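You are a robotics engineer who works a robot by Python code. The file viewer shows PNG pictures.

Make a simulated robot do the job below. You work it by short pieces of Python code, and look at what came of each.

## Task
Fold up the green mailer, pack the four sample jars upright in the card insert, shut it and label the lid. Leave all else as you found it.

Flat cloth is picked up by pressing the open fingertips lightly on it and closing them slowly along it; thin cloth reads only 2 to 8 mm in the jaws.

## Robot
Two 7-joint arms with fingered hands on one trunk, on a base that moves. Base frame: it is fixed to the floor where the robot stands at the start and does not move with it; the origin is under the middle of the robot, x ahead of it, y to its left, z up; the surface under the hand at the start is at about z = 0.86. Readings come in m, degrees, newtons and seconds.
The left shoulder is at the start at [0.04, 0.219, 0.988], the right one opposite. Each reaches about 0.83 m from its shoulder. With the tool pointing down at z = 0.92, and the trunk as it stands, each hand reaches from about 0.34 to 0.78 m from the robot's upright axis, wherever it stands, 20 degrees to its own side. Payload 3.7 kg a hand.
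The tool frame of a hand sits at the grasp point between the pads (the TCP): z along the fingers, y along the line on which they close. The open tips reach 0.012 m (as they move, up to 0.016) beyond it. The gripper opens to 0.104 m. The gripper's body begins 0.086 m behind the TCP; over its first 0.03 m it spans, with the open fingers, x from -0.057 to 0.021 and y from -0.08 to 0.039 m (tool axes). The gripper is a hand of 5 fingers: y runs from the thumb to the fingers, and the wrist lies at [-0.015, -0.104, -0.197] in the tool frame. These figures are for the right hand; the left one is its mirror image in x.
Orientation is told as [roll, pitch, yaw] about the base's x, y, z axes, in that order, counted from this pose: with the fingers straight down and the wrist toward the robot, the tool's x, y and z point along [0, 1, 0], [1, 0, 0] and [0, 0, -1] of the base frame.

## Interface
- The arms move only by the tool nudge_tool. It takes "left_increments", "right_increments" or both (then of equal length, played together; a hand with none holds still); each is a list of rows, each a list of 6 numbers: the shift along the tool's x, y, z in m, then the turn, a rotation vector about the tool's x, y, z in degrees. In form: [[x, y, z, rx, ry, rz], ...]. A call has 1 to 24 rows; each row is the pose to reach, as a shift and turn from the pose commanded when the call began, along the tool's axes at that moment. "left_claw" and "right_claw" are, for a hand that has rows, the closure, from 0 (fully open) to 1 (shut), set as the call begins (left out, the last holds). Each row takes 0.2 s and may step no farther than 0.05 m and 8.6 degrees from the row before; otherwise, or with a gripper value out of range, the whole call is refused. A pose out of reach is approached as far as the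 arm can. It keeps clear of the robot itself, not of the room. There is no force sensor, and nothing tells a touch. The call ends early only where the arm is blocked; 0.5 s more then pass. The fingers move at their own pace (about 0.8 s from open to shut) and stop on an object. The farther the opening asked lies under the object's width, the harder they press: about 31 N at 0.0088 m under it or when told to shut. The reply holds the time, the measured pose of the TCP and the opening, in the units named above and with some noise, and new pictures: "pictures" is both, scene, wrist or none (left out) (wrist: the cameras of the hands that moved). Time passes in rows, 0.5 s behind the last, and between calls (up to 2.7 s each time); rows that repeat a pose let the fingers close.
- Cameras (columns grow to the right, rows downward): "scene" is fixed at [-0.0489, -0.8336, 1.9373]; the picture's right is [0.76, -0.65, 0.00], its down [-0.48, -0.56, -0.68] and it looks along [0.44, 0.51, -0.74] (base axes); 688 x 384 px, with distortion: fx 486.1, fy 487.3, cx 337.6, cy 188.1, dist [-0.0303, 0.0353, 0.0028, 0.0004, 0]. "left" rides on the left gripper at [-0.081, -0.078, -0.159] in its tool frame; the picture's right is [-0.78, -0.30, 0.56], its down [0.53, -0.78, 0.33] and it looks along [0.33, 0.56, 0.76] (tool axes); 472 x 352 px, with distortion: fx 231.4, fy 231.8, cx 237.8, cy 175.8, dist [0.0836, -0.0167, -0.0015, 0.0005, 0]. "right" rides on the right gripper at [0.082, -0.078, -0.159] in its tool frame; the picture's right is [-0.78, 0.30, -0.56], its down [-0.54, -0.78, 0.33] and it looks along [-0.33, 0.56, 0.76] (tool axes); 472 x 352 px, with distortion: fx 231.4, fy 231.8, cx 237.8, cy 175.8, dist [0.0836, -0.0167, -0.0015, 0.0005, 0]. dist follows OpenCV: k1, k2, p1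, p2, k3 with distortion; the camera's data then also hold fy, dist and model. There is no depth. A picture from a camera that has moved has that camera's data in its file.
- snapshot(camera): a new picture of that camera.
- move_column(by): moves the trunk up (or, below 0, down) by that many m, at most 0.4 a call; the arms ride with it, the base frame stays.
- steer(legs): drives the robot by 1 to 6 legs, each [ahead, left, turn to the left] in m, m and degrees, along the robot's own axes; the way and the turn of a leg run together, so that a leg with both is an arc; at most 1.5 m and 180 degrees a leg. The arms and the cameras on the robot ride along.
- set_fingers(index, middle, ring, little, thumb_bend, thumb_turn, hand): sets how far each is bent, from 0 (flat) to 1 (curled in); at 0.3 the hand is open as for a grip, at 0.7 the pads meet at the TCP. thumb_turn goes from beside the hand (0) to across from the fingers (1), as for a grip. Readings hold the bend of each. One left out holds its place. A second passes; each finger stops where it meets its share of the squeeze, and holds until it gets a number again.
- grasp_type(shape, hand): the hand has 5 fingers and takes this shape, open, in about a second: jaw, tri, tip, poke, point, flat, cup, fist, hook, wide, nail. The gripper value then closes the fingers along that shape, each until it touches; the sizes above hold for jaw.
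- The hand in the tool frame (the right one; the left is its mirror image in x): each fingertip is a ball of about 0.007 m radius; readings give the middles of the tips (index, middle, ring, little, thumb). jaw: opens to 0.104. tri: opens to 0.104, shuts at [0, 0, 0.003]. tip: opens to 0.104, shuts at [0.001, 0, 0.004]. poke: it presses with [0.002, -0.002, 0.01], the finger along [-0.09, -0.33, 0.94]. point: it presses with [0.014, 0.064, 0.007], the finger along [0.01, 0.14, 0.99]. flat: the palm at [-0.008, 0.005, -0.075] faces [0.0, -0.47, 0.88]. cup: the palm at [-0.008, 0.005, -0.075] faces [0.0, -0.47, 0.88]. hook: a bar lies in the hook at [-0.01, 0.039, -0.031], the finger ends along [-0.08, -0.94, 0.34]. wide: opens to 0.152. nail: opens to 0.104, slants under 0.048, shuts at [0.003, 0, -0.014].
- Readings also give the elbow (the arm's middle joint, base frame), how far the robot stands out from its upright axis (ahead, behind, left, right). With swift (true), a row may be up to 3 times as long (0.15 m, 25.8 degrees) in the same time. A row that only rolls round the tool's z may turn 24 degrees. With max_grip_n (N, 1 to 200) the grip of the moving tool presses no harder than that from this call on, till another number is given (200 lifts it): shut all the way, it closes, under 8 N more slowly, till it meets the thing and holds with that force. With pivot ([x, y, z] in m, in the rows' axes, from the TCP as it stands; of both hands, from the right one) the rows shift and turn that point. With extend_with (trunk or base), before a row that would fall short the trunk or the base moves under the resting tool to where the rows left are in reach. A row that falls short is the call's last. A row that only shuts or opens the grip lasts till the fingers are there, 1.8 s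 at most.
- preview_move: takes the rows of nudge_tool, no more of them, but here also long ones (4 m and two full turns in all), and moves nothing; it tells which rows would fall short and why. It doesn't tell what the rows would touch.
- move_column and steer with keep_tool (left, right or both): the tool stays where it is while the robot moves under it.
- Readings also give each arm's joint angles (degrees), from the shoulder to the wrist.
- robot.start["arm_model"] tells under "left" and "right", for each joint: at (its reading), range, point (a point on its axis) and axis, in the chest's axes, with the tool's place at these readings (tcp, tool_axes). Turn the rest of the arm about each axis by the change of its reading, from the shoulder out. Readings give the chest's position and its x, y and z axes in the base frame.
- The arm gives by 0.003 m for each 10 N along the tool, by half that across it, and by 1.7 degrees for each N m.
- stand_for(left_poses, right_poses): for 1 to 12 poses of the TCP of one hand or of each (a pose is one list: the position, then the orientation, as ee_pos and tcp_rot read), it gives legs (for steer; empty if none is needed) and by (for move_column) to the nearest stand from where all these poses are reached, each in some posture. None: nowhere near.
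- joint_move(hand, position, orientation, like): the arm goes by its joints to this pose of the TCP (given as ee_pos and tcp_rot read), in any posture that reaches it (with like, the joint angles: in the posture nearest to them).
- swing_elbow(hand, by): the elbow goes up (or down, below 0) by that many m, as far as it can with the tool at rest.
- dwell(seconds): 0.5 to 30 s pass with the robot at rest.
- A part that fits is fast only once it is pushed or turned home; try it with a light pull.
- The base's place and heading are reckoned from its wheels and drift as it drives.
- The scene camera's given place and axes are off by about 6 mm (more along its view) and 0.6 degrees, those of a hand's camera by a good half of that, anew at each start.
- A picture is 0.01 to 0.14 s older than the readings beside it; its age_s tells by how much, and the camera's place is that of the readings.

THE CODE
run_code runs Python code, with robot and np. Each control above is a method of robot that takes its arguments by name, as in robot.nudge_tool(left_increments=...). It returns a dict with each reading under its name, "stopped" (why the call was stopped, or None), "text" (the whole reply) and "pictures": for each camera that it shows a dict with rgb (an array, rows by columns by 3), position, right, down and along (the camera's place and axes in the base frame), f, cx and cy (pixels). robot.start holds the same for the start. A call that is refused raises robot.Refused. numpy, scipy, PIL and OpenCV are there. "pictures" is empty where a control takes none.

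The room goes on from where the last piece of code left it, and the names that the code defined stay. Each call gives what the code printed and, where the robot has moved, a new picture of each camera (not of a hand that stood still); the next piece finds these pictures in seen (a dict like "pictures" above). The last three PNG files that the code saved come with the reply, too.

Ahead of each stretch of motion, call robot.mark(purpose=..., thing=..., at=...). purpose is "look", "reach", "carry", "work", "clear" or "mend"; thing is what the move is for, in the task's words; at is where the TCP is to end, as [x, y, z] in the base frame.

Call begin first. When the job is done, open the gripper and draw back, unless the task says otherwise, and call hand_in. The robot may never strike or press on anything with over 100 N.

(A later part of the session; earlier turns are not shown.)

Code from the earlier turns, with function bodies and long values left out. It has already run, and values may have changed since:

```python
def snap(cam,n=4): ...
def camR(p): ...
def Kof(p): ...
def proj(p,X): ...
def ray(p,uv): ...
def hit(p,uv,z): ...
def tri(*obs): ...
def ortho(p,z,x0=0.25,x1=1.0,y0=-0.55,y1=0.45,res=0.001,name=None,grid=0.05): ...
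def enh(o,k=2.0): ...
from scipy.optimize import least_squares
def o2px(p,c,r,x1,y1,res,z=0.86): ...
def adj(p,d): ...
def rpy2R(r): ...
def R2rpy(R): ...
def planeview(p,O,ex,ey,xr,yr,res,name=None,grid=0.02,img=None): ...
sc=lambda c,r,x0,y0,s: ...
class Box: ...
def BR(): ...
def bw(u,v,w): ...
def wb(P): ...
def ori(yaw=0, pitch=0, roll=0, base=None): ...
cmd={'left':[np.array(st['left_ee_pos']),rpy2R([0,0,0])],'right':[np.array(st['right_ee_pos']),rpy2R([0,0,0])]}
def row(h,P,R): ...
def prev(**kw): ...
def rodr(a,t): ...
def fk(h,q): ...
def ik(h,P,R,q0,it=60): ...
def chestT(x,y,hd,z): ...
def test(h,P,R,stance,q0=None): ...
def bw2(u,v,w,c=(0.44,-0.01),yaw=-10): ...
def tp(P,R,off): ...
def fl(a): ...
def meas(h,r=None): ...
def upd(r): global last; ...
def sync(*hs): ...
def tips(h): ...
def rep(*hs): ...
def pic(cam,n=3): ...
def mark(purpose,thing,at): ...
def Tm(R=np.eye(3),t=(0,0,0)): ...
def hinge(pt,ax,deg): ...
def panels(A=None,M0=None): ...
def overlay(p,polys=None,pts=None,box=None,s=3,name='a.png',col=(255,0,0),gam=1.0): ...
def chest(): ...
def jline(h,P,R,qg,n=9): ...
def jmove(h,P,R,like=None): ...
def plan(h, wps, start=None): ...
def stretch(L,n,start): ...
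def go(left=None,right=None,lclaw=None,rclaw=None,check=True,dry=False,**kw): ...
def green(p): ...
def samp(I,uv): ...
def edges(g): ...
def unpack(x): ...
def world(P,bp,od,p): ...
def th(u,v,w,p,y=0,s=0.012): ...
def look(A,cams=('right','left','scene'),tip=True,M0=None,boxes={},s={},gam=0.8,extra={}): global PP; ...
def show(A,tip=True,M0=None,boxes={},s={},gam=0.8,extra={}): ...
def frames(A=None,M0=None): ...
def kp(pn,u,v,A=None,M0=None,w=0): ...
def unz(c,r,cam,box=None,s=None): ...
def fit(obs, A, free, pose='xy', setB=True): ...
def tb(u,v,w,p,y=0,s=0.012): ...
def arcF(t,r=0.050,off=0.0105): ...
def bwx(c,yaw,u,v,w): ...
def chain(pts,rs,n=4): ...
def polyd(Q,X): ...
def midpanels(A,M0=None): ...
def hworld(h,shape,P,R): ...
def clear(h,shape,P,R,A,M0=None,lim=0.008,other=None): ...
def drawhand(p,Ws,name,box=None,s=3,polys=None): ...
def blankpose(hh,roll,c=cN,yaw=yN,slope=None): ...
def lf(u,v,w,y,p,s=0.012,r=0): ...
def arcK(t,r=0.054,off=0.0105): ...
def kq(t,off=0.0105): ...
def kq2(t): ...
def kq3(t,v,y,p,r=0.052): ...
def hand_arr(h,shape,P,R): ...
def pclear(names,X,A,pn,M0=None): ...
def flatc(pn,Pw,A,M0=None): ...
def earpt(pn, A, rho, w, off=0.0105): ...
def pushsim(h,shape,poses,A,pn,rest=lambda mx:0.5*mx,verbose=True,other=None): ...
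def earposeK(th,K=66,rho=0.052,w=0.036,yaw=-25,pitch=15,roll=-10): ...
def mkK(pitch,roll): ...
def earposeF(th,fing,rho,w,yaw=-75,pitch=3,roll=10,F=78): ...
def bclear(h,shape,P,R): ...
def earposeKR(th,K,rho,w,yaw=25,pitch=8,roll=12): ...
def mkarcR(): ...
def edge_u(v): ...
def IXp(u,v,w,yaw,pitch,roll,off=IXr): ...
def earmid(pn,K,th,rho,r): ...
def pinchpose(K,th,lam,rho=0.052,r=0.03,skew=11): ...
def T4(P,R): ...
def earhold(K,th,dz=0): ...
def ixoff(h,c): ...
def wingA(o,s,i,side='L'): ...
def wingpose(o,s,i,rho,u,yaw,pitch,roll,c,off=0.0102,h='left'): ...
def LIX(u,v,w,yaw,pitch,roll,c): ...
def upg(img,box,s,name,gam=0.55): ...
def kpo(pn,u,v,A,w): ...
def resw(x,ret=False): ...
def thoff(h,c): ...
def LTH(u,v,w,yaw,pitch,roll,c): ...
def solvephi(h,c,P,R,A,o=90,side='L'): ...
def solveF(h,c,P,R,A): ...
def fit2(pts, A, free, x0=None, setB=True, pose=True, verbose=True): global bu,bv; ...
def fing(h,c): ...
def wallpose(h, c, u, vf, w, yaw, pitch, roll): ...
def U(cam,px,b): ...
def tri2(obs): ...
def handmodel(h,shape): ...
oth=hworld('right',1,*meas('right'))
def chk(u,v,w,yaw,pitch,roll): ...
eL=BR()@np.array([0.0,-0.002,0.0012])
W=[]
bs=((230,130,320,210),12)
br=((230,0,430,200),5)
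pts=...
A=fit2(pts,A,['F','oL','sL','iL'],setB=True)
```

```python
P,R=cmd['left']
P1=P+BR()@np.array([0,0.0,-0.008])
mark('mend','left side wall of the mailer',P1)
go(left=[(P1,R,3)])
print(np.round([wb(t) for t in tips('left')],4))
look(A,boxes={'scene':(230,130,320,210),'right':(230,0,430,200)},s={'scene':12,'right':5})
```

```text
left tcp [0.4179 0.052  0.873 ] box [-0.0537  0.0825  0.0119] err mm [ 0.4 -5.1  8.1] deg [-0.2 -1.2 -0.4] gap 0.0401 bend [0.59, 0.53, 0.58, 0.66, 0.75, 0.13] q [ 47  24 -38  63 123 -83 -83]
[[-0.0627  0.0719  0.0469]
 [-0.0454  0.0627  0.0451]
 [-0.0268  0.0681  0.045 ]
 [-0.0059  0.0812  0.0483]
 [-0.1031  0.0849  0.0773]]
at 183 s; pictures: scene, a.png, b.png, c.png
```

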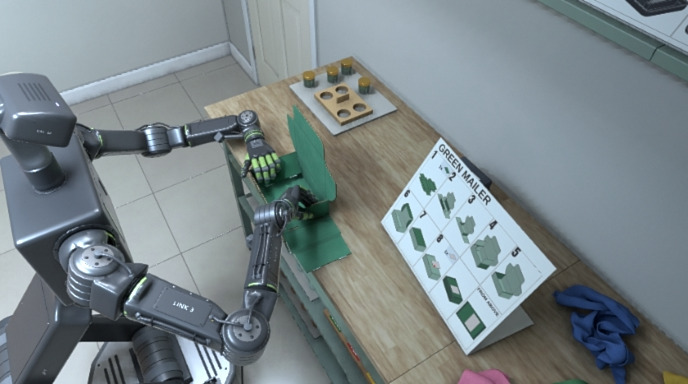

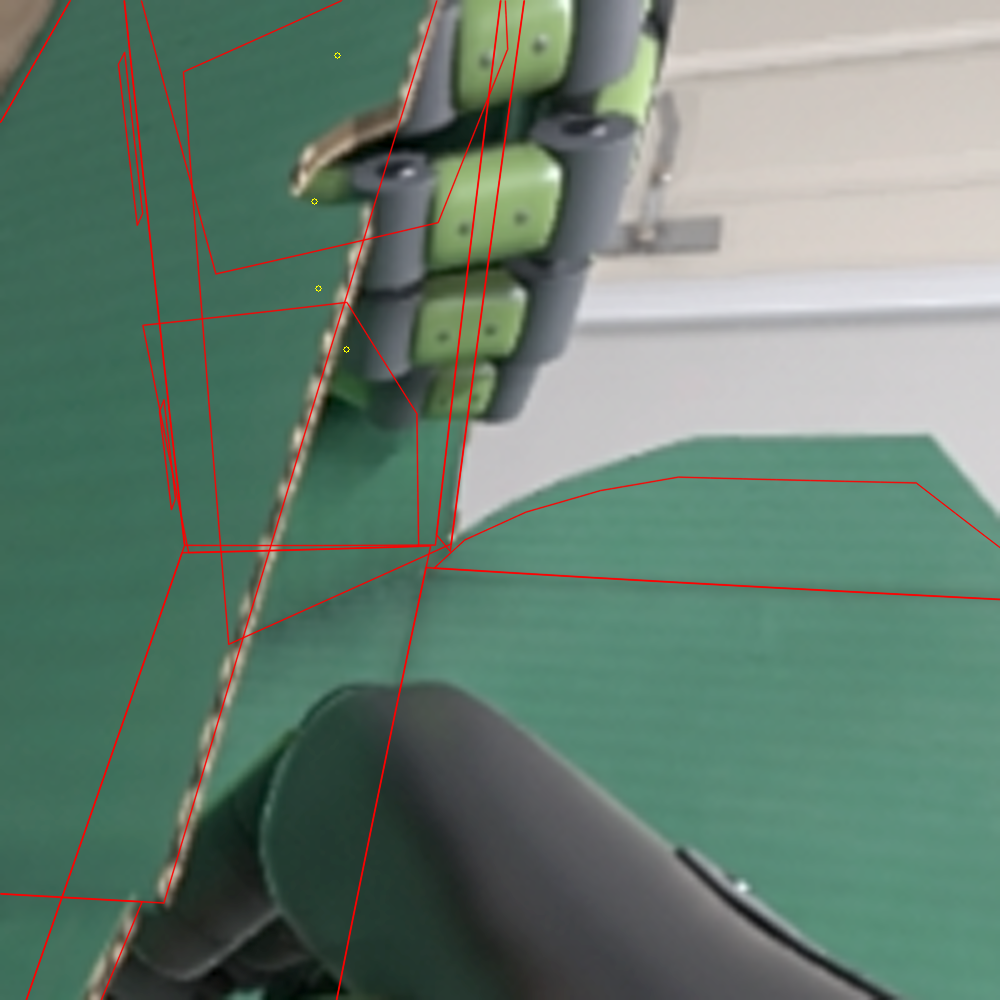

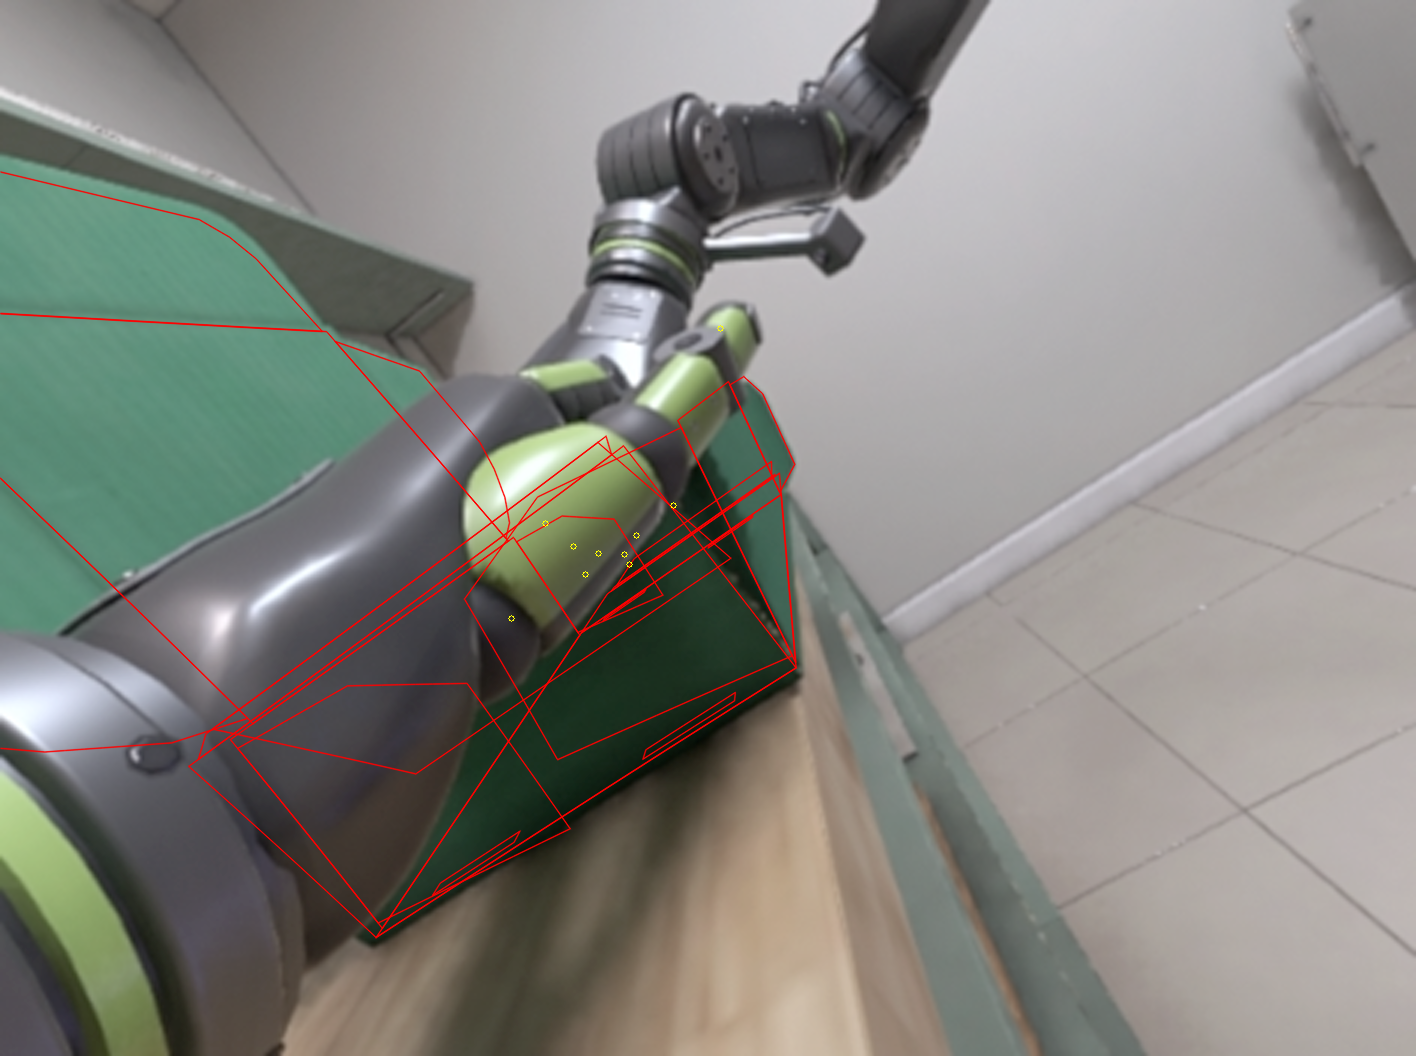

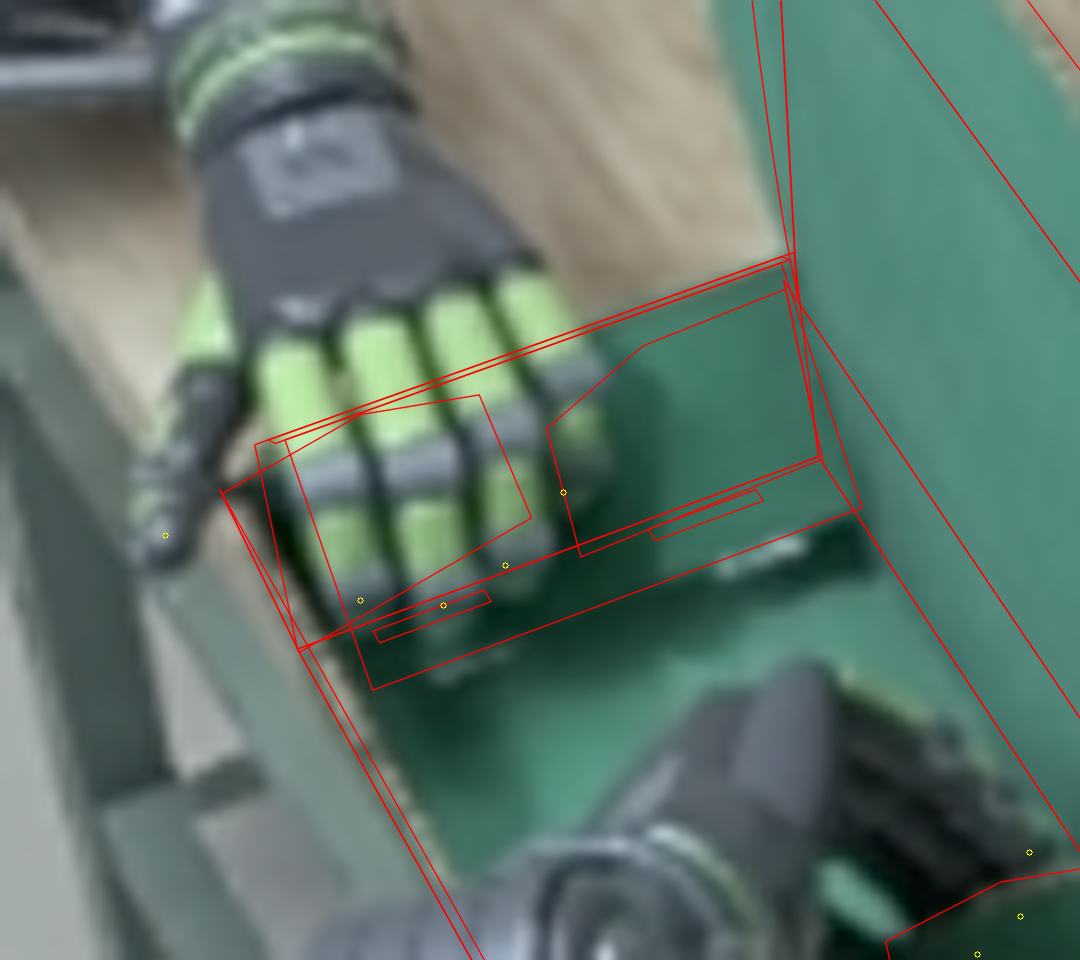

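```python
def dist_panel(X,Q): return polyd(Q,X[:,:3])-X[:,3]-0.0015
def dense(h,shape,P,R):
    W=hworld(h,shape,P,R); o={}
    for k,v in W.items():
        if k in('thumb','index','middle','ring','little'):
            t=np.linspace(0,len(v)-1,60); o[k]=np.array([np.interp(t,np.arange(len(v)),v[:,j]) for j in range(4)]).T
        else: o[k]=v
    return o
Ahi=dict(A); Ahi.update(F=91,oL=88,sL=60,iL=50)
Anom=dict(A); Anom.update(F=91,oL=90,sL=90,iL=90)
Mhi=midpanels(Ahi,None); Mn=midpanels(Anom,None)
def ev(x,R):
    W=dense('left','hook',bw(*x),R)
    dth=dist_panel(W['thumb'],Mn['F']); j=dth.argmin()
    body=np.vstack([W['palm']]+[W[k][:25] for k in('index','middle','ring','little')])
    dtop=dist_panel(body,Mhi['sL']); 
    tp_=np.array([wb(W[k][-1,:3]) for k in('index','middle','ring','little')])
    return dth[j],np.round(wb(W['thumb'][j,:3]),3),dtop.min(),np.round(wb(body[dtop.argmin(),:3]),3),tp_,dist_panel(W['thumb'],Mn['oL']).min(),dist_panel(body,Mn['sL']).min()
for yaw in (-95,-105,-112):
  for roll in (-3,3,8):
    for pitch in (45,50):
        R=ori(yaw,pitch,roll)
        def f(x):
            e=ev(x,R); return [e[0],e[2]-0.001,e[4][:,1].max()-0.0895]
        s=least_squares(f,[-0.05,0.09,0.014],x_scale=0.001,diff_step=None); e=ev(s.x,R); k=e[4][:,1].argmax()
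        print(yaw,roll,pitch,'tcp',np.round(s.x,4),'res',round(s.cost*1e6,2),'thumb',e[1],'oL',round(e[5]*1000,1),'top',e[3],'drop',round(e[6]*1000,1),'tip',k,np.round(e[4][k],3),np.round(e[4][:,1],3))
```

```text
-95 -3 45 tcp [-0.0377  0.0922  0.0129] res 0.0 thumb [-0.078  0.109  0.074] oL -3.3 top [-0.04   0.107  0.086] drop 2.6 tip 3 [0.011 0.089 0.048] [0.079 0.068 0.076 0.089]
-95 -3 50 tcp [-0.0369  0.0892  0.0136] res 0.0 thumb [-0.077  0.11   0.074] oL -3.5 top [0.012 0.123 0.083] drop 3.1 tip 3 [0.012 0.09  0.049] [0.079 0.068 0.076 0.09 ]
-95 3 45 tcp [-0.0384  0.0885  0.0141] res 0.0 thumb [-0.08   0.111  0.07 ] oL -2.5 top [-0.047  0.107  0.086] drop 4.1 tip 3 [0.008 0.09  0.053] [0.075 0.065 0.075 0.09 ]
-95 3 50 tcp [-0.0381  0.0851  0.0152] res 0.0 thumb [-0.08   0.111  0.07 ] oL -2.5 top [-0.046  0.108  0.086] drop 3.7 tip 3 [0.008 0.09  0.054] [0.075 0.065 0.074 0.09 ]
-95 8 45 tcp [-0.0372  0.0855  0.0156] res 0.0 thumb [-0.081  0.11   0.068] oL -1.9 top [-0.051  0.107  0.086] drop 4.1 tip 3 [0.006 0.089 0.057] [0.072 0.063 0.074 0.089]
-95 8 50 tcp [-0.0372  0.0819  0.0169] res 0.0 thumb [-0.082  0.11   0.067] oL -1.8 top [-0.051  0.108  0.086] drop 3.7 tip 3 [0.007 0.09  0.058] [0.071 0.062 0.073 0.09 ]
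-105 -3 45 tcp [-0.0259  0.101   0.0105] res 3.76 thumb [-0.072  0.109  0.077] oL -1.5 top [0.027 0.12  0.083] drop 0.7 tip 3 [0.022 0.09  0.046] [0.09  0.076 0.08  0.09 ]
-105 -3 50 tcp [-0.0274  0.098   0.0098] res 7.54 thumb [-0.072  0.112  0.076] oL -1.1 top [0.027 0.123 0.079] drop 0.7 tip 3 [0.021 0.09  0.045] [0.09  0.076 0.08  0.09 ]
-105 3 45 tcp [-0.0304  0.0965  0.0123] res 0.0 thumb [-0.077  0.11   0.073] oL -3.4 top [-0.038  0.106  0.086] drop 4.0 tip 3 [0.015 0.089 0.051] [0.085 0.072 0.078 0.089]
-105 3 50 tcp [-0.0297  0.0932  0.0126] res 0.0 thumb [-0.076  0.111  0.073] oL -3.6 top [-0.036  0.107  0.086] drop 3.7 tip 3 [0.017 0.09  0.051] [0.085 0.072 0.078 0.09 ]
-105 8 45 tcp [-0.0315  0.0931  0.0137] res 0.0 thumb [-0.08   0.11   0.069] oL -2.4 top [-0.044  0.107  0.086] drop 4.1 tip 3 [0.012 0.09  0.055] [0.081 0.069 0.077 0.09 ]
-105 8 50 tcp [-0.0319  0.0896  0.0142] res 0.0 thumb [-0.079  0.111  0.069] oL -2.5 top [-0.043  0.107  0.086] drop 3.7 tip 3 [0.013 0.089 0.055] [0.081 0.069 0.077 0.089]
-112 -3 45 tcp [-0.0273  0.099   0.0123] res 26.15 thumb [-0.072  0.113  0.078] oL 1.6 top [0.027 0.111 0.085] drop -1.7 tip 0 [-0.039  0.089  0.049] [0.089 0.073 0.076 0.082]
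-112 -3 50 tcp [-0.0295  0.0955  0.0127] res 41.32 thumb [-0.072  0.115  0.079] oL 2.7 top [0.027 0.113 0.082] drop -3.5 tip 0 [-0.039  0.088  0.05 ] [0.088 0.073 0.075 0.081]
-112 3 45 tcp [-0.0219  0.0991  0.0113] res 0.3 thumb [-0.072  0.111  0.074] oL -3.4 top [-0.03   0.106  0.085] drop 2.4 tip 0 [-0.035  0.089  0.047] [0.089 0.074 0.078 0.087]
-112 3 50 tcp [-0.024   0.0958  0.0111] res 3.58 thumb [-0.072  0.113  0.074] oL -2.3 top [0.027 0.12  0.084] drop 1.1 tip 0 [-0.036  0.089  0.048] [0.089 0.074 0.078 0.086]
-112 8 45 tcp [-0.0245  0.0984  0.0124] res 0.0 thumb [-0.078  0.11   0.071] oL -3.4 top [-0.037  0.107  0.086] drop 4.0 tip 3 [0.018 0.089 0.054] [0.088 0.074 0.08  0.089]
-112 8 50 tcp [-0.0243  0.095   0.0122] res 0.0 thumb [-0.076  0.11   0.072] oL -3.7 top [-0.035  0.108  0.085] drop 3.7 tip 3 [0.02  0.09  0.053] [0.088 0.074 0.079 0.09 ]
at 183 s; pictures: none, as the robot has not moved
```

```python
P,R=cmd['left']; Pm=wb(meas('left')[0])
W=[(bw(-0.054,0.080,0.024),R,2),(bw(-0.054,0.078,0.06),ori(-88,40,0)),(bw(-0.060,0.075,0.095),ori(-65,28,2)),(bw(-0.072,0.068,0.112),ori(-34,15,3))]
Ar=dict(A); Ar.update(sL=60,iL=48)
for w_ in W: print(clear('left','hook',w_[0],w_[1],Ar,lim=0.008,other=oth)[:4])
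print(clear('left',0.0,W[-1][0],W[-1][1],Ar,lim=0.02,other=oth)[:4])
PR,RR=cmd['right']
mark('mend','front wall of the mailer',W[-1][0])
go(left=W,right=[(PR+[0,0,-0.0035],RR,1)])
upd(robot.grasp_type(shape='jaw',hand='left'))
look(A,boxes={'scene':(215,120,335,230)},s={'scene':8})
```

```text
[(-8, 'little10', 'iL'), (-8, 'ring10', 'iL'), (-7, 'index10', 'iL'), (-6, 'middle10', 'iL')]
[]
[]
[]
[]
left tcp [0.3977 0.0401 0.9762] box [-0.0707  0.0665  0.1151] err mm [ 1.3 -1.5  3.1] deg [-0.1 -0.3  0.2] gap 0.0401 bend [0.6, 0.53, 0.58, 0.67, 0.77, 0.13] q [ 63  33 -54 122  44 -79  36]
right tcp [ 0.4484 -0.1297  0.8879] box [ 0.0164 -0.0879  0.0268] err mm [ 1.1 -0.7  7.3] deg [ 0.2 -0.8 -0.2] gap 0.0 bend [0.7, 0.72, 0.72, 0.72, 0.68, 1.0] q [ 66  49 -73 110  52 -43 -30]
at 188 s; pictures: scene, left, a.png, b.png, c.png
```

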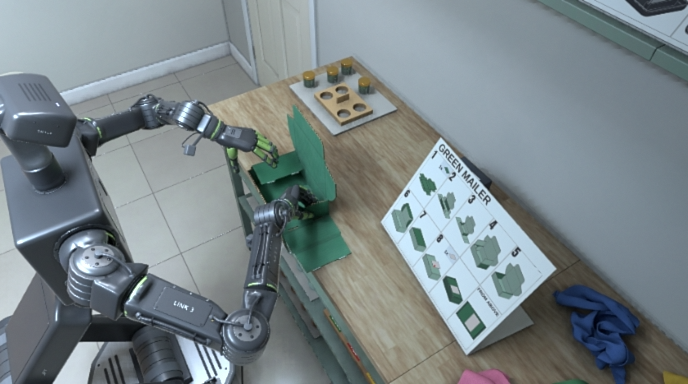

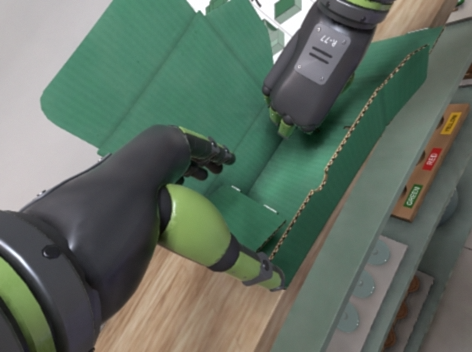

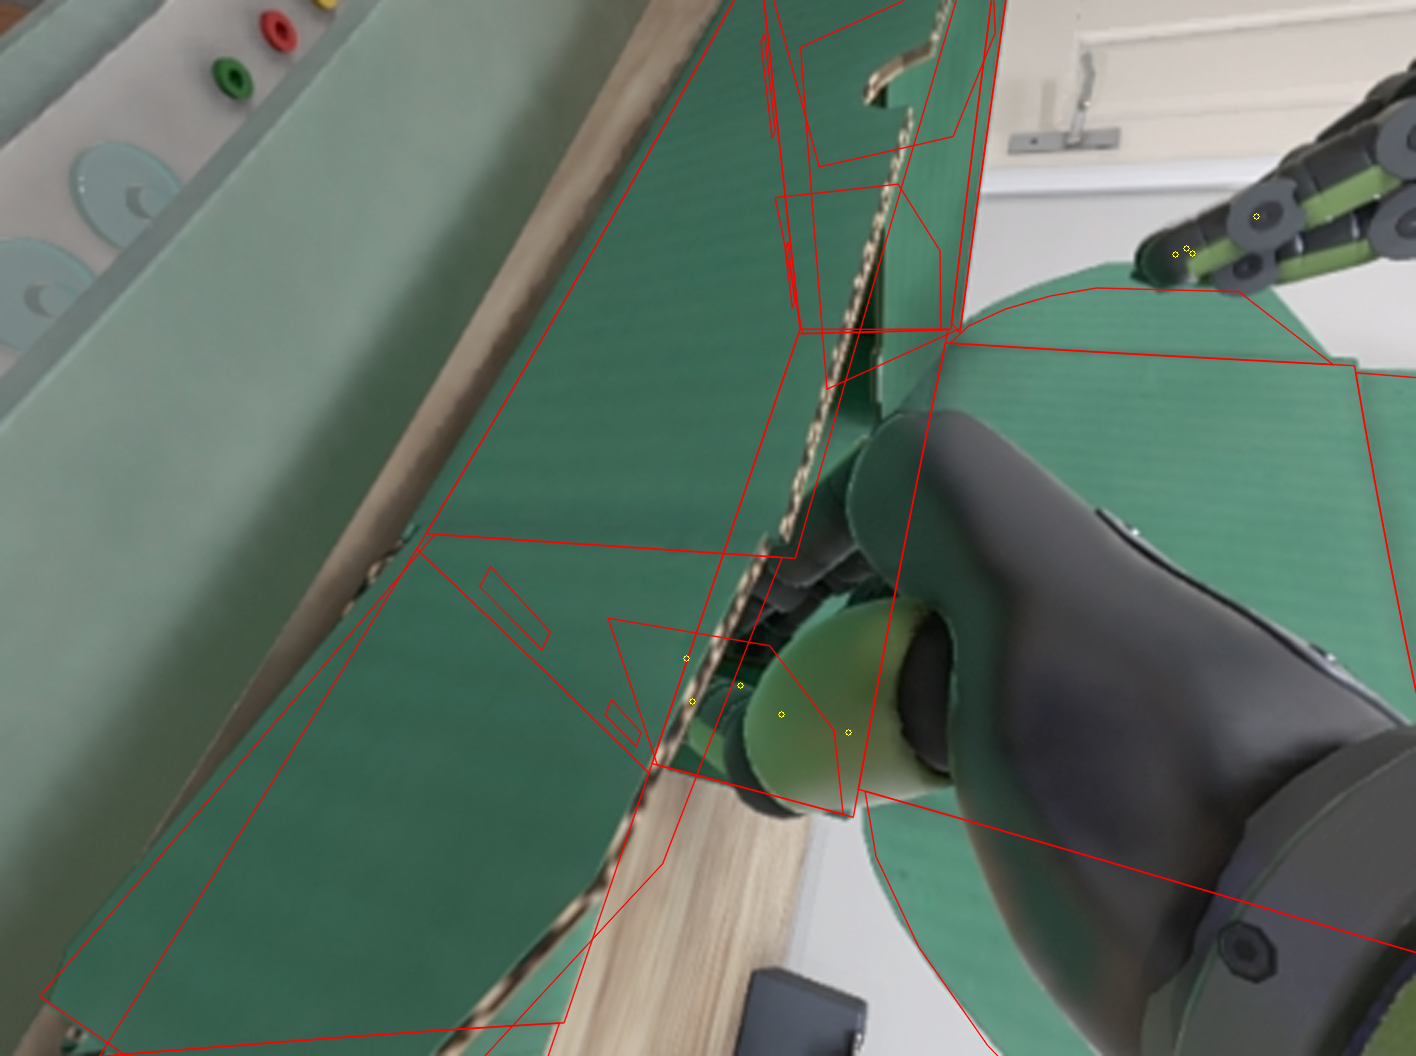

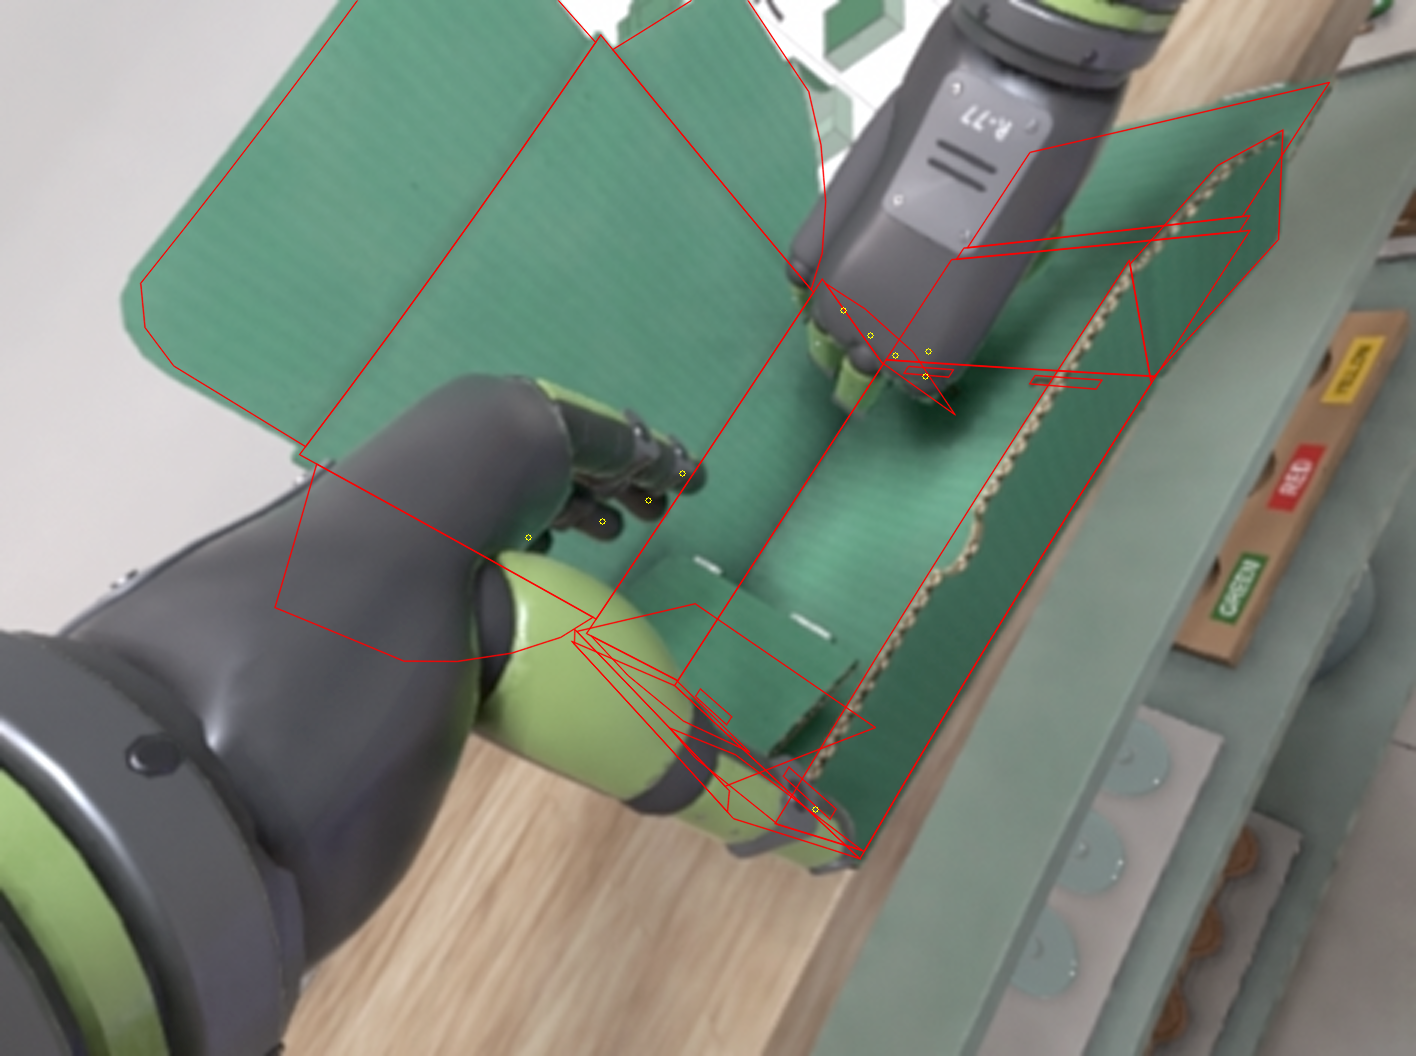

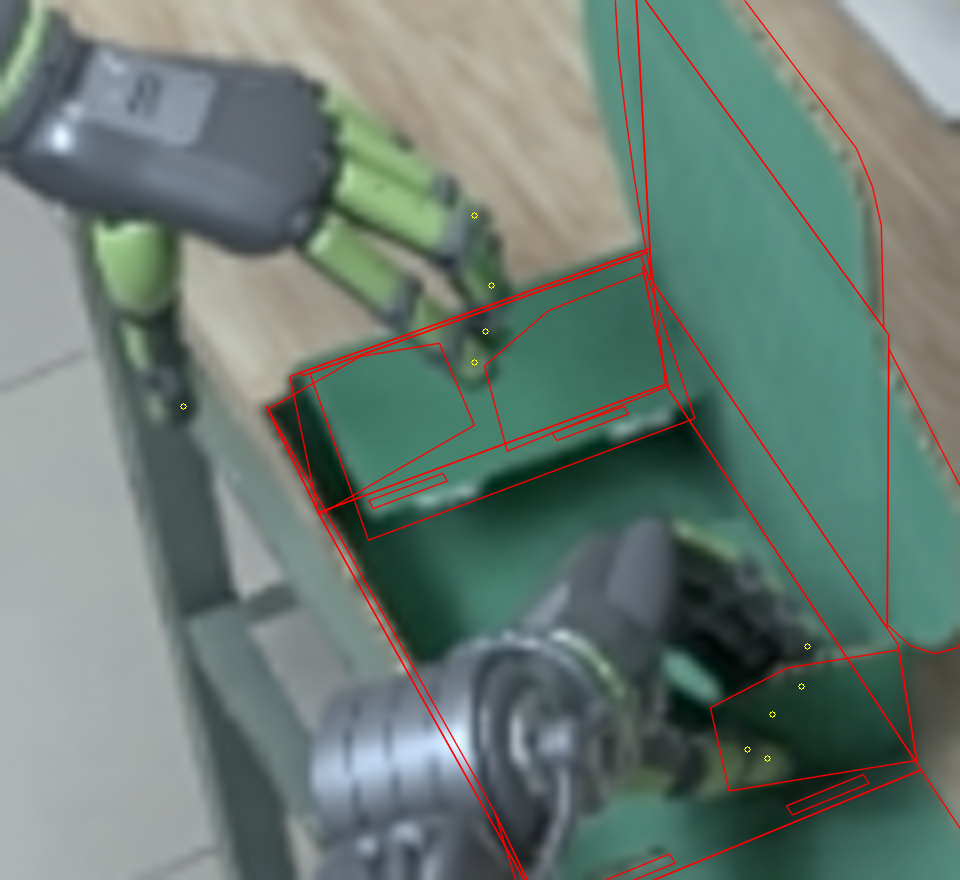

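```python
bs=((215,120,335,230),8)
pts=[('left','F',-0.1383,-0.011,-0.0005,(977,516)),('left','F',-0.1383,0.011,-0.0005,(933,575)),('left','F',-0.1383,-0.1046,0,(1137,265)),('left','F',-0.0715,-0.1046,-0.002,(1156,380)),
('left','iL',-0.0375,0.251,0,(813,626)),('left','iL',0.0375,0.251,0,(708,564)),('left','iL',-0.0667,0.248,0,(858,660)),('left','base',-0.0715,0.110,-0.002,(862,862)),
('left','lid',0.278,-0.0965,0,(598,32)),('left','K',0.1395,-0.0965,0,(812,288)),
('right','F',-0.1383,0.011,0,(932,42)),('right','F',-0.1383,-0.011,0,(910,108)),('right','F',-0.1383,-0.1046,0,(778,540)),('right','F',-0.0715,-0.1046,-0.002,(415,530)),
('scene','iL',0.0375,0.251,0,(645,420),bs),('scene','iL',-0.0375,0.251,0,(447,497),bs),('scene','sL',0.0667,0.180,-0.0015,(643,245),bs),('scene','sL',-0.0667,0.180,-0.0015,(297,368),bs)]
A['sL']=55;A['iL']=52
A=fit2(pts,A,['F','K','lid','oL','sL','iL'],setB=True)
def chk(c,u,v,w,yaw,pitch,roll,F=91):
    P,R=LTH(u,v,w,yaw,pitch,roll,c)
    r=solvephi('left',c,P,R,A); ph=max(r[0] if r else 106,106)
    A2=wingA(90,min(90,ph/2),ph-min(90,ph/2)); A2['F']=F
    T=np.array([wb(P+R@t) for t in fing('left',c)])
    print((u,v,w,yaw,pitch,roll),'tcp',np.round(wb(P),3),r,'ring,little',np.round(T[2:4],3).tolist(),[c_ for c_ in clear('left',c,P,R,A2,lim=0.006,other=oth) if c_[2]!='iL'][:5])
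    return P,R
oth=hworld('right',1,*meas('right'))
chk(0.55,-0.100,0.072,0.058,-34,18,3,77)
for a in [(-0.0805,0.072,0.054,-34,18,3),(-0.0805,0.074,0.052,-34,8,4),(-0.0805,0.078,0.050,-34,0,5),(-0.0805,0.083,0.048,-34,-8,6),(-0.0805,0.088,0.046,-34,-13,7),(-0.0805,0.093,0.044,-34,-15,8),(-0.0805,0.093,0.040,-34,-15,8)]: chk(0.55,*a)
```

```text
d [ 0.4 -0.3] -0.06 {'F': np.float64(75.3), 'K': np.float64(94.4), 'lid': np.float64(-5.5), 'oL': np.float64(88.2), 'sL': np.float64(14.1), 'iL': np.float64(101.0)} res [4.1 6.  2.8 1.1 1.1 0.5 0.3 1.4 0.9 1.1 0.6 0.8 1.5 1.1 0.8 0.7 0.4 0.9] B [ 0.4523 -0.0407  0.8611] -12.88
(-0.1, 0.072, 0.058, -34, 18, 3) tcp [-0.077  0.056  0.072] (99, 'middle11', array([-0.046,  0.052, -0.01 ])) ring,little [[-0.037, 0.063, 0.08], [-0.033, 0.078, 0.094]] [(5, 'thumb15', 'F')]
(-0.0805, 0.072, 0.054, -34, 18, 3) tcp [-0.058  0.056  0.068] (103, 'middle11', array([-0.026,  0.052, -0.01 ])) ring,little [[-0.018, 0.063, 0.076], [-0.014, 0.078, 0.09]] [(0, 'thumb15', 'F')]
(-0.0805, 0.074, 0.052, -34, 8, 4) tcp [-0.056  0.057  0.061] (118, 'ring11', array([-0.016,  0.037, -0.01 ])) ring,little [[-0.016, 0.064, 0.064], [-0.009, 0.076, 0.079]] [(0, 'thumb15', 'F')]
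(-0.0805, 0.078, 0.05, -34, 0, 5) tcp [-0.055  0.06   0.055] (133, 'ring11', array([-0.015,  0.037, -0.01 ])) ring,little [[-0.015, 0.067, 0.054], [-0.007, 0.078, 0.07]] [(0, 'thumb15', 'F')]
(-0.0805, 0.083, 0.048, -34, -8, 6) tcp [-0.055  0.065  0.049] (149, 'little11', array([-0.005,  0.019, -0.01 ])) ring,little [[-0.015, 0.072, 0.044], [-0.005, 0.082, 0.06]] [(0, 'thumb15', 'F')]
(-0.0805, 0.088, 0.046, -34, -13, 7) tcp [-0.055  0.07   0.044] (168, 'little11', array([-0.005,  0.019, -0.01 ])) ring,little [[-0.015, 0.077, 0.038], [-0.005, 0.086, 0.053]] [(-2, 'thumb12', 'F')]
(-0.0805, 0.093, 0.044, -34, -15, 8) tcp [-0.055  0.075  0.041] (182, 'little11', array([-0.005,  0.019, -0.01 ])) ring,little [[-0.015, 0.082, 0.034], [-0.005, 0.091, 0.049]] [(-3, 'thumb11', 'F')]
(-0.0805, 0.093, 0.04, -34, -15, 8) tcp [-0.055  0.075  0.037] (182, 'little11', array([-0.005,  0.023, -0.01 ])) ring,little [[-0.015, 0.082, 0.03], [-0.005, 0.091, 0.045]] [(-3, 'thumb11', 'F')]
at 188 s; pictures: none, as the robot has not moved
```

```python
eL=BR()@np.array([0.001,-0.002,0.0028])
W=[]
for a,n in [((-0.106,0.074,0.078,-34,18,3),2),((-0.103,0.072,0.060,-34,18,3),1),((-0.0805,0.072,0.056,-34,18,3),3)]:
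    P,R=LTH(*a,0.55); W.append((P-eL,R,n))
mark('mend','front wall of the mailer',W[-1][0])
go(left=W,lclaw=0.55)
print(np.round([wb(t) for t in tips('left')],4))
look(A,boxes={'scene':(215,120,335,230)},s={'scene':8})
```

```text
left tcp [0.4082 0.027  0.93  ] box [-0.0581  0.0562  0.0689] err mm [ 0.5 -2.1  1.3] deg [ 0.1 -0.1  0.1] gap 0.0467 bend [0.52, 0.52, 0.52, 0.52, 0.52, 1.0] q [ 56  33 -57 120  36 -71  36]
[[-0.0368  0.0349  0.0744]
 [-0.0263  0.0489  0.0756]
 [-0.0175  0.0632  0.079 ]
 [-0.012   0.0768  0.0924]
 [-0.0816  0.0718  0.0557]]
at 190 s; pictures: scene, left, a.png, b.png, c.png
```

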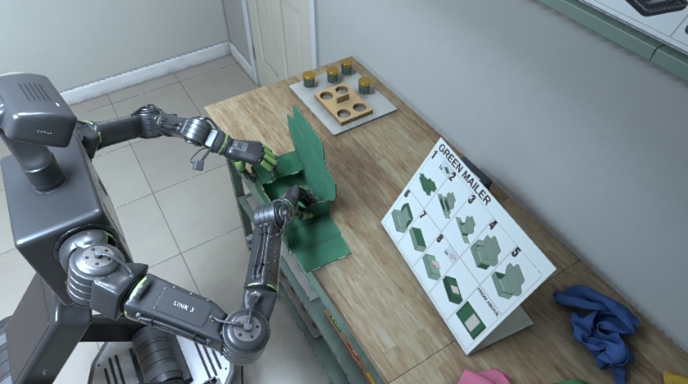

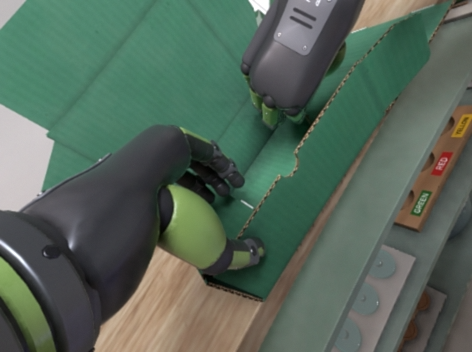

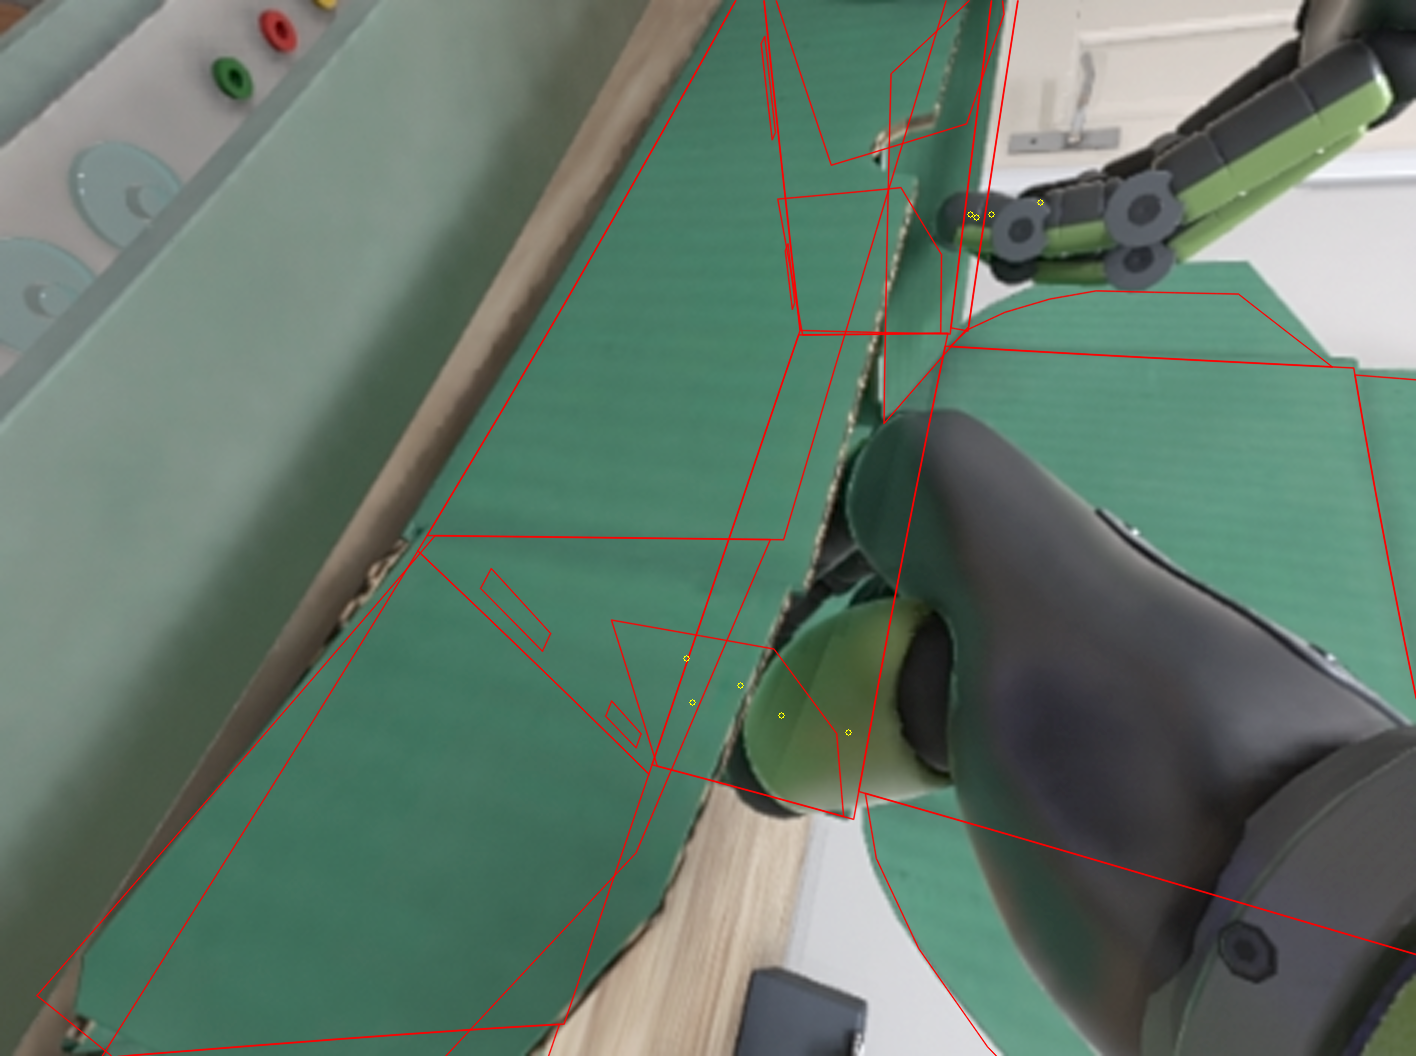

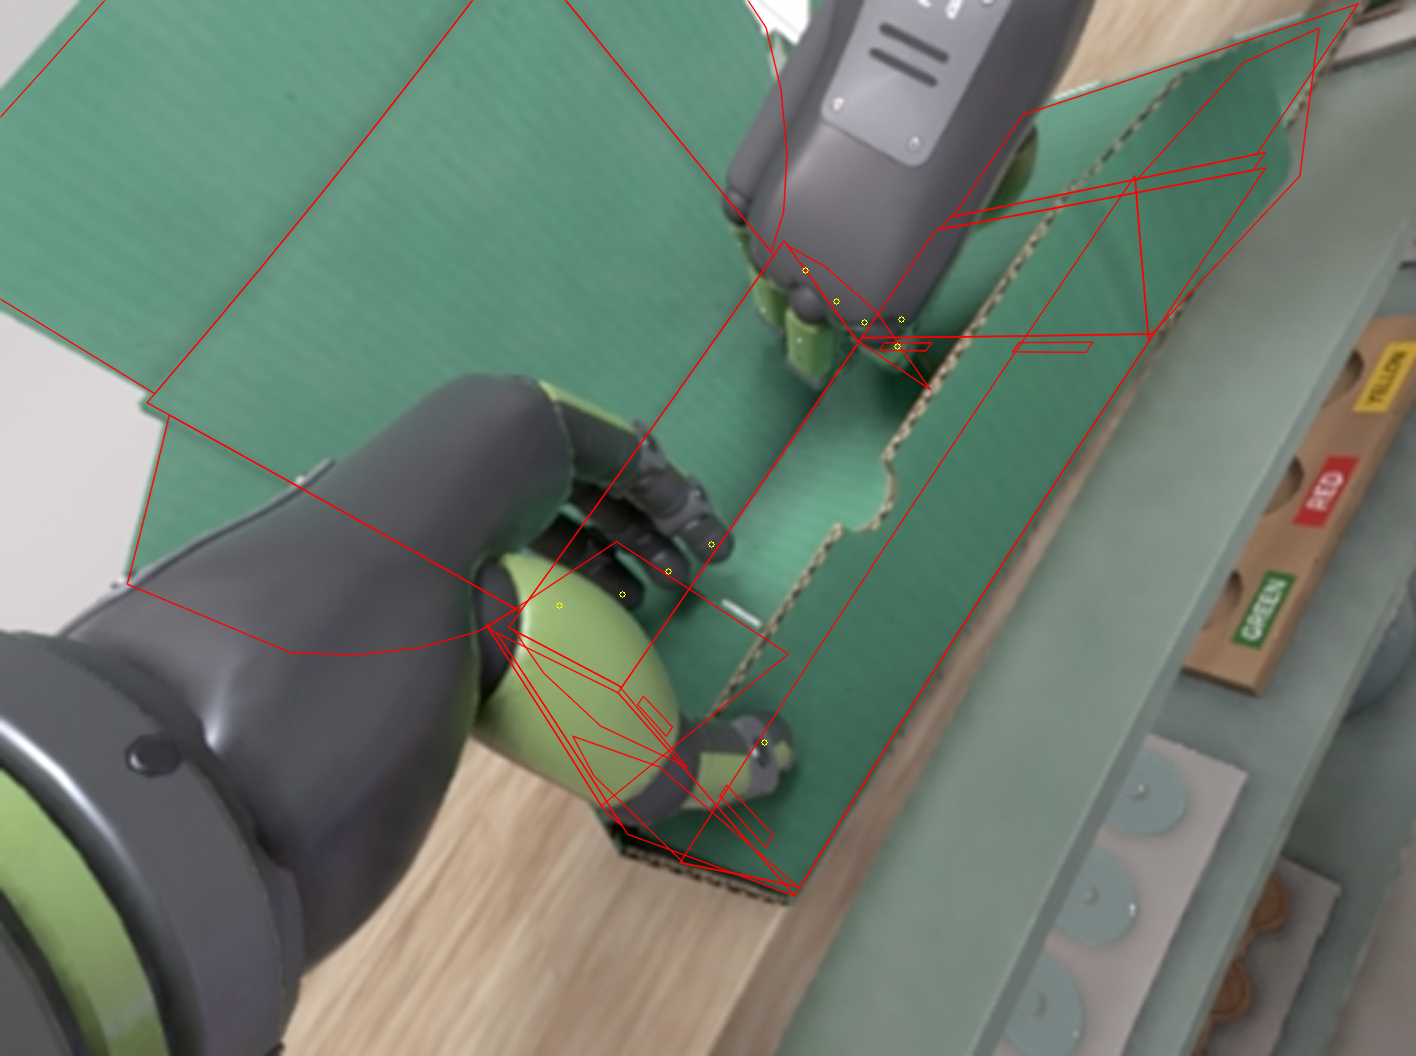

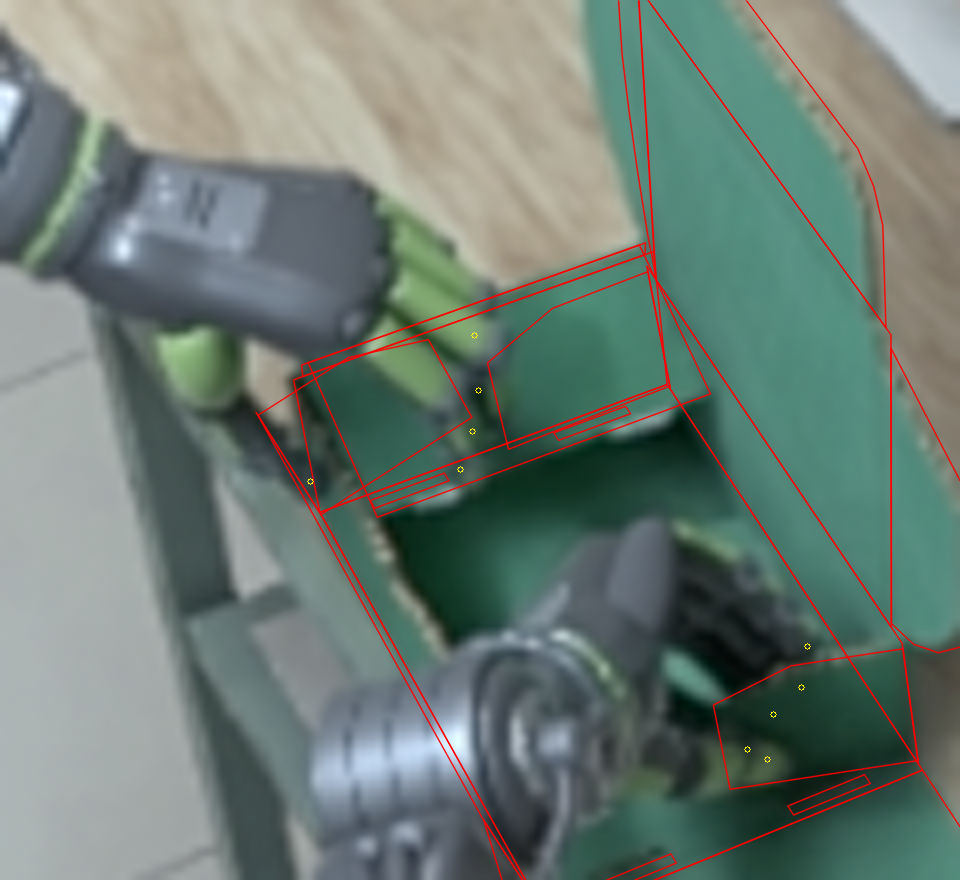

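```python
pts=[('left','F',-0.1383,-0.011,-0.0005,(888,457)),('left','F',-0.1383,0.011,-0.0005,(838,527)),('left','F',-0.1383,-0.1046,0,(1072,190)),('left','F',-0.0715,-0.1046,-0.002,(1160,335)),('left','base',-0.0715,0.110,-0.002,(790,906)),
('right','F',-0.1383,0.011,0,(937,118)),('right','F',-0.1383,-0.011,0,(917,180)),('right','F',-0.1383,-0.1046,0,(798,595)),('right','F',-0.0715,-0.1046,-0.002,(417,533))]
A=fit2(pts,A,['F'],setB=False)
for a in [(-0.0812,0.074,0.053,-34,9,4),(-0.0812,0.078,0.048,-34,1,5),(-0.0812,0.083,0.043,-34,-4,6),(-0.0812,0.088,0.039,-34,-7,6),(-0.0812,0.093,0.036,-34,-8,6)]: chk(0.55,*a)
```

```text
d [-0.1  0.7] -0.06 {'F': np.float64(88.3)} res [1.1 3.3 3.  3.1 1.  1.1 2.1 4.5 3.3] B [ 0.4523 -0.0407  0.8611] -12.88
(-0.0812, 0.074, 0.053, -34, 9, 4) tcp [-0.057  0.057  0.063] (115, 'ring11', array([-0.016,  0.037, -0.01 ])) ring,little [[-0.016, 0.064, 0.066], [-0.011, 0.077, 0.081]] [(0, 'thumb15', 'F')]
(-0.0812, 0.078, 0.048, -34, 1, 5) tcp [-0.056  0.06   0.054] (134, 'ring11', array([-0.015,  0.037, -0.01 ])) ring,little [[-0.015, 0.067, 0.053], [-0.008, 0.079, 0.069]] [(0, 'thumb15', 'F')]
(-0.0812, 0.083, 0.043, -34, -4, 6) tcp [-0.056  0.065  0.046] (151, 'little11', array([-0.007,  0.019, -0.01 ])) ring,little [[-0.015, 0.072, 0.044], [-0.007, 0.082, 0.059]] [(0, 'thumb15', 'F')]
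(-0.0812, 0.088, 0.039, -34, -7, 6) tcp [-0.056  0.07   0.04 ] (171, 'little11', array([-0.006,  0.019, -0.01 ])) ring,little [[-0.015, 0.077, 0.036], [-0.006, 0.087, 0.052]] [(0, 'thumb11', 'F')]
(-0.0812, 0.093, 0.036, -34, -8, 6) tcp [-0.056  0.075  0.037] (186, 'little11', array([-0.006,  0.02 , -0.01 ])) ring,little [[-0.015, 0.082, 0.032], [-0.006, 0.092, 0.048]] [(0, 'thumb10', 'F'), (6, 'little7', 'sL')]
at 190 s; pictures: none, as the robot has not moved
```

```python
eL=BR()@np.array([0.0003,-0.0025,0.002])
W=[]
for a in [(-0.079,0.072,0.055,-34,16,3),(-0.079,0.074,0.053,-34,9,4),(-0.079,0.078,0.048,-34,1,5),(-0.0793,0.083,0.042,-34,-4,6),(-0.0796,0.088,0.037,-34,-7,6),(-0.080,0.0925,0.033,-34,-7,6)]:
    P,R=LTH(*a,0.55); W.append((P-eL,R,1))
mark('mend','inner side wall of the mailer',W[-1][0])
go(left=W)
print(np.round([wb(t) for t in tips('left')],4))
look(A,boxes={'scene':(230,130,320,210)},s={'scene':12})
```

```text
left tcp [0.4163 0.0427 0.8958] box [-0.0537  0.0733  0.0347] err mm [ 1.  -3.8  2.4] deg [-0.1 -0.4 -0.1] gap 0.0476 bend [0.52, 0.52, 0.52, 0.52, 0.51, 1.0] q [ 66  25 -62 104  51 -88  27]
[[-0.0327  0.0524  0.0271]
 [-0.0218  0.0659  0.0287]
 [-0.0135  0.0785  0.0342]
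 [-0.0013  0.0871  0.0474]
 [-0.0798  0.0908  0.0359]]
at 192 s; pictures: scene, left, a.png, b.png, c.png
```

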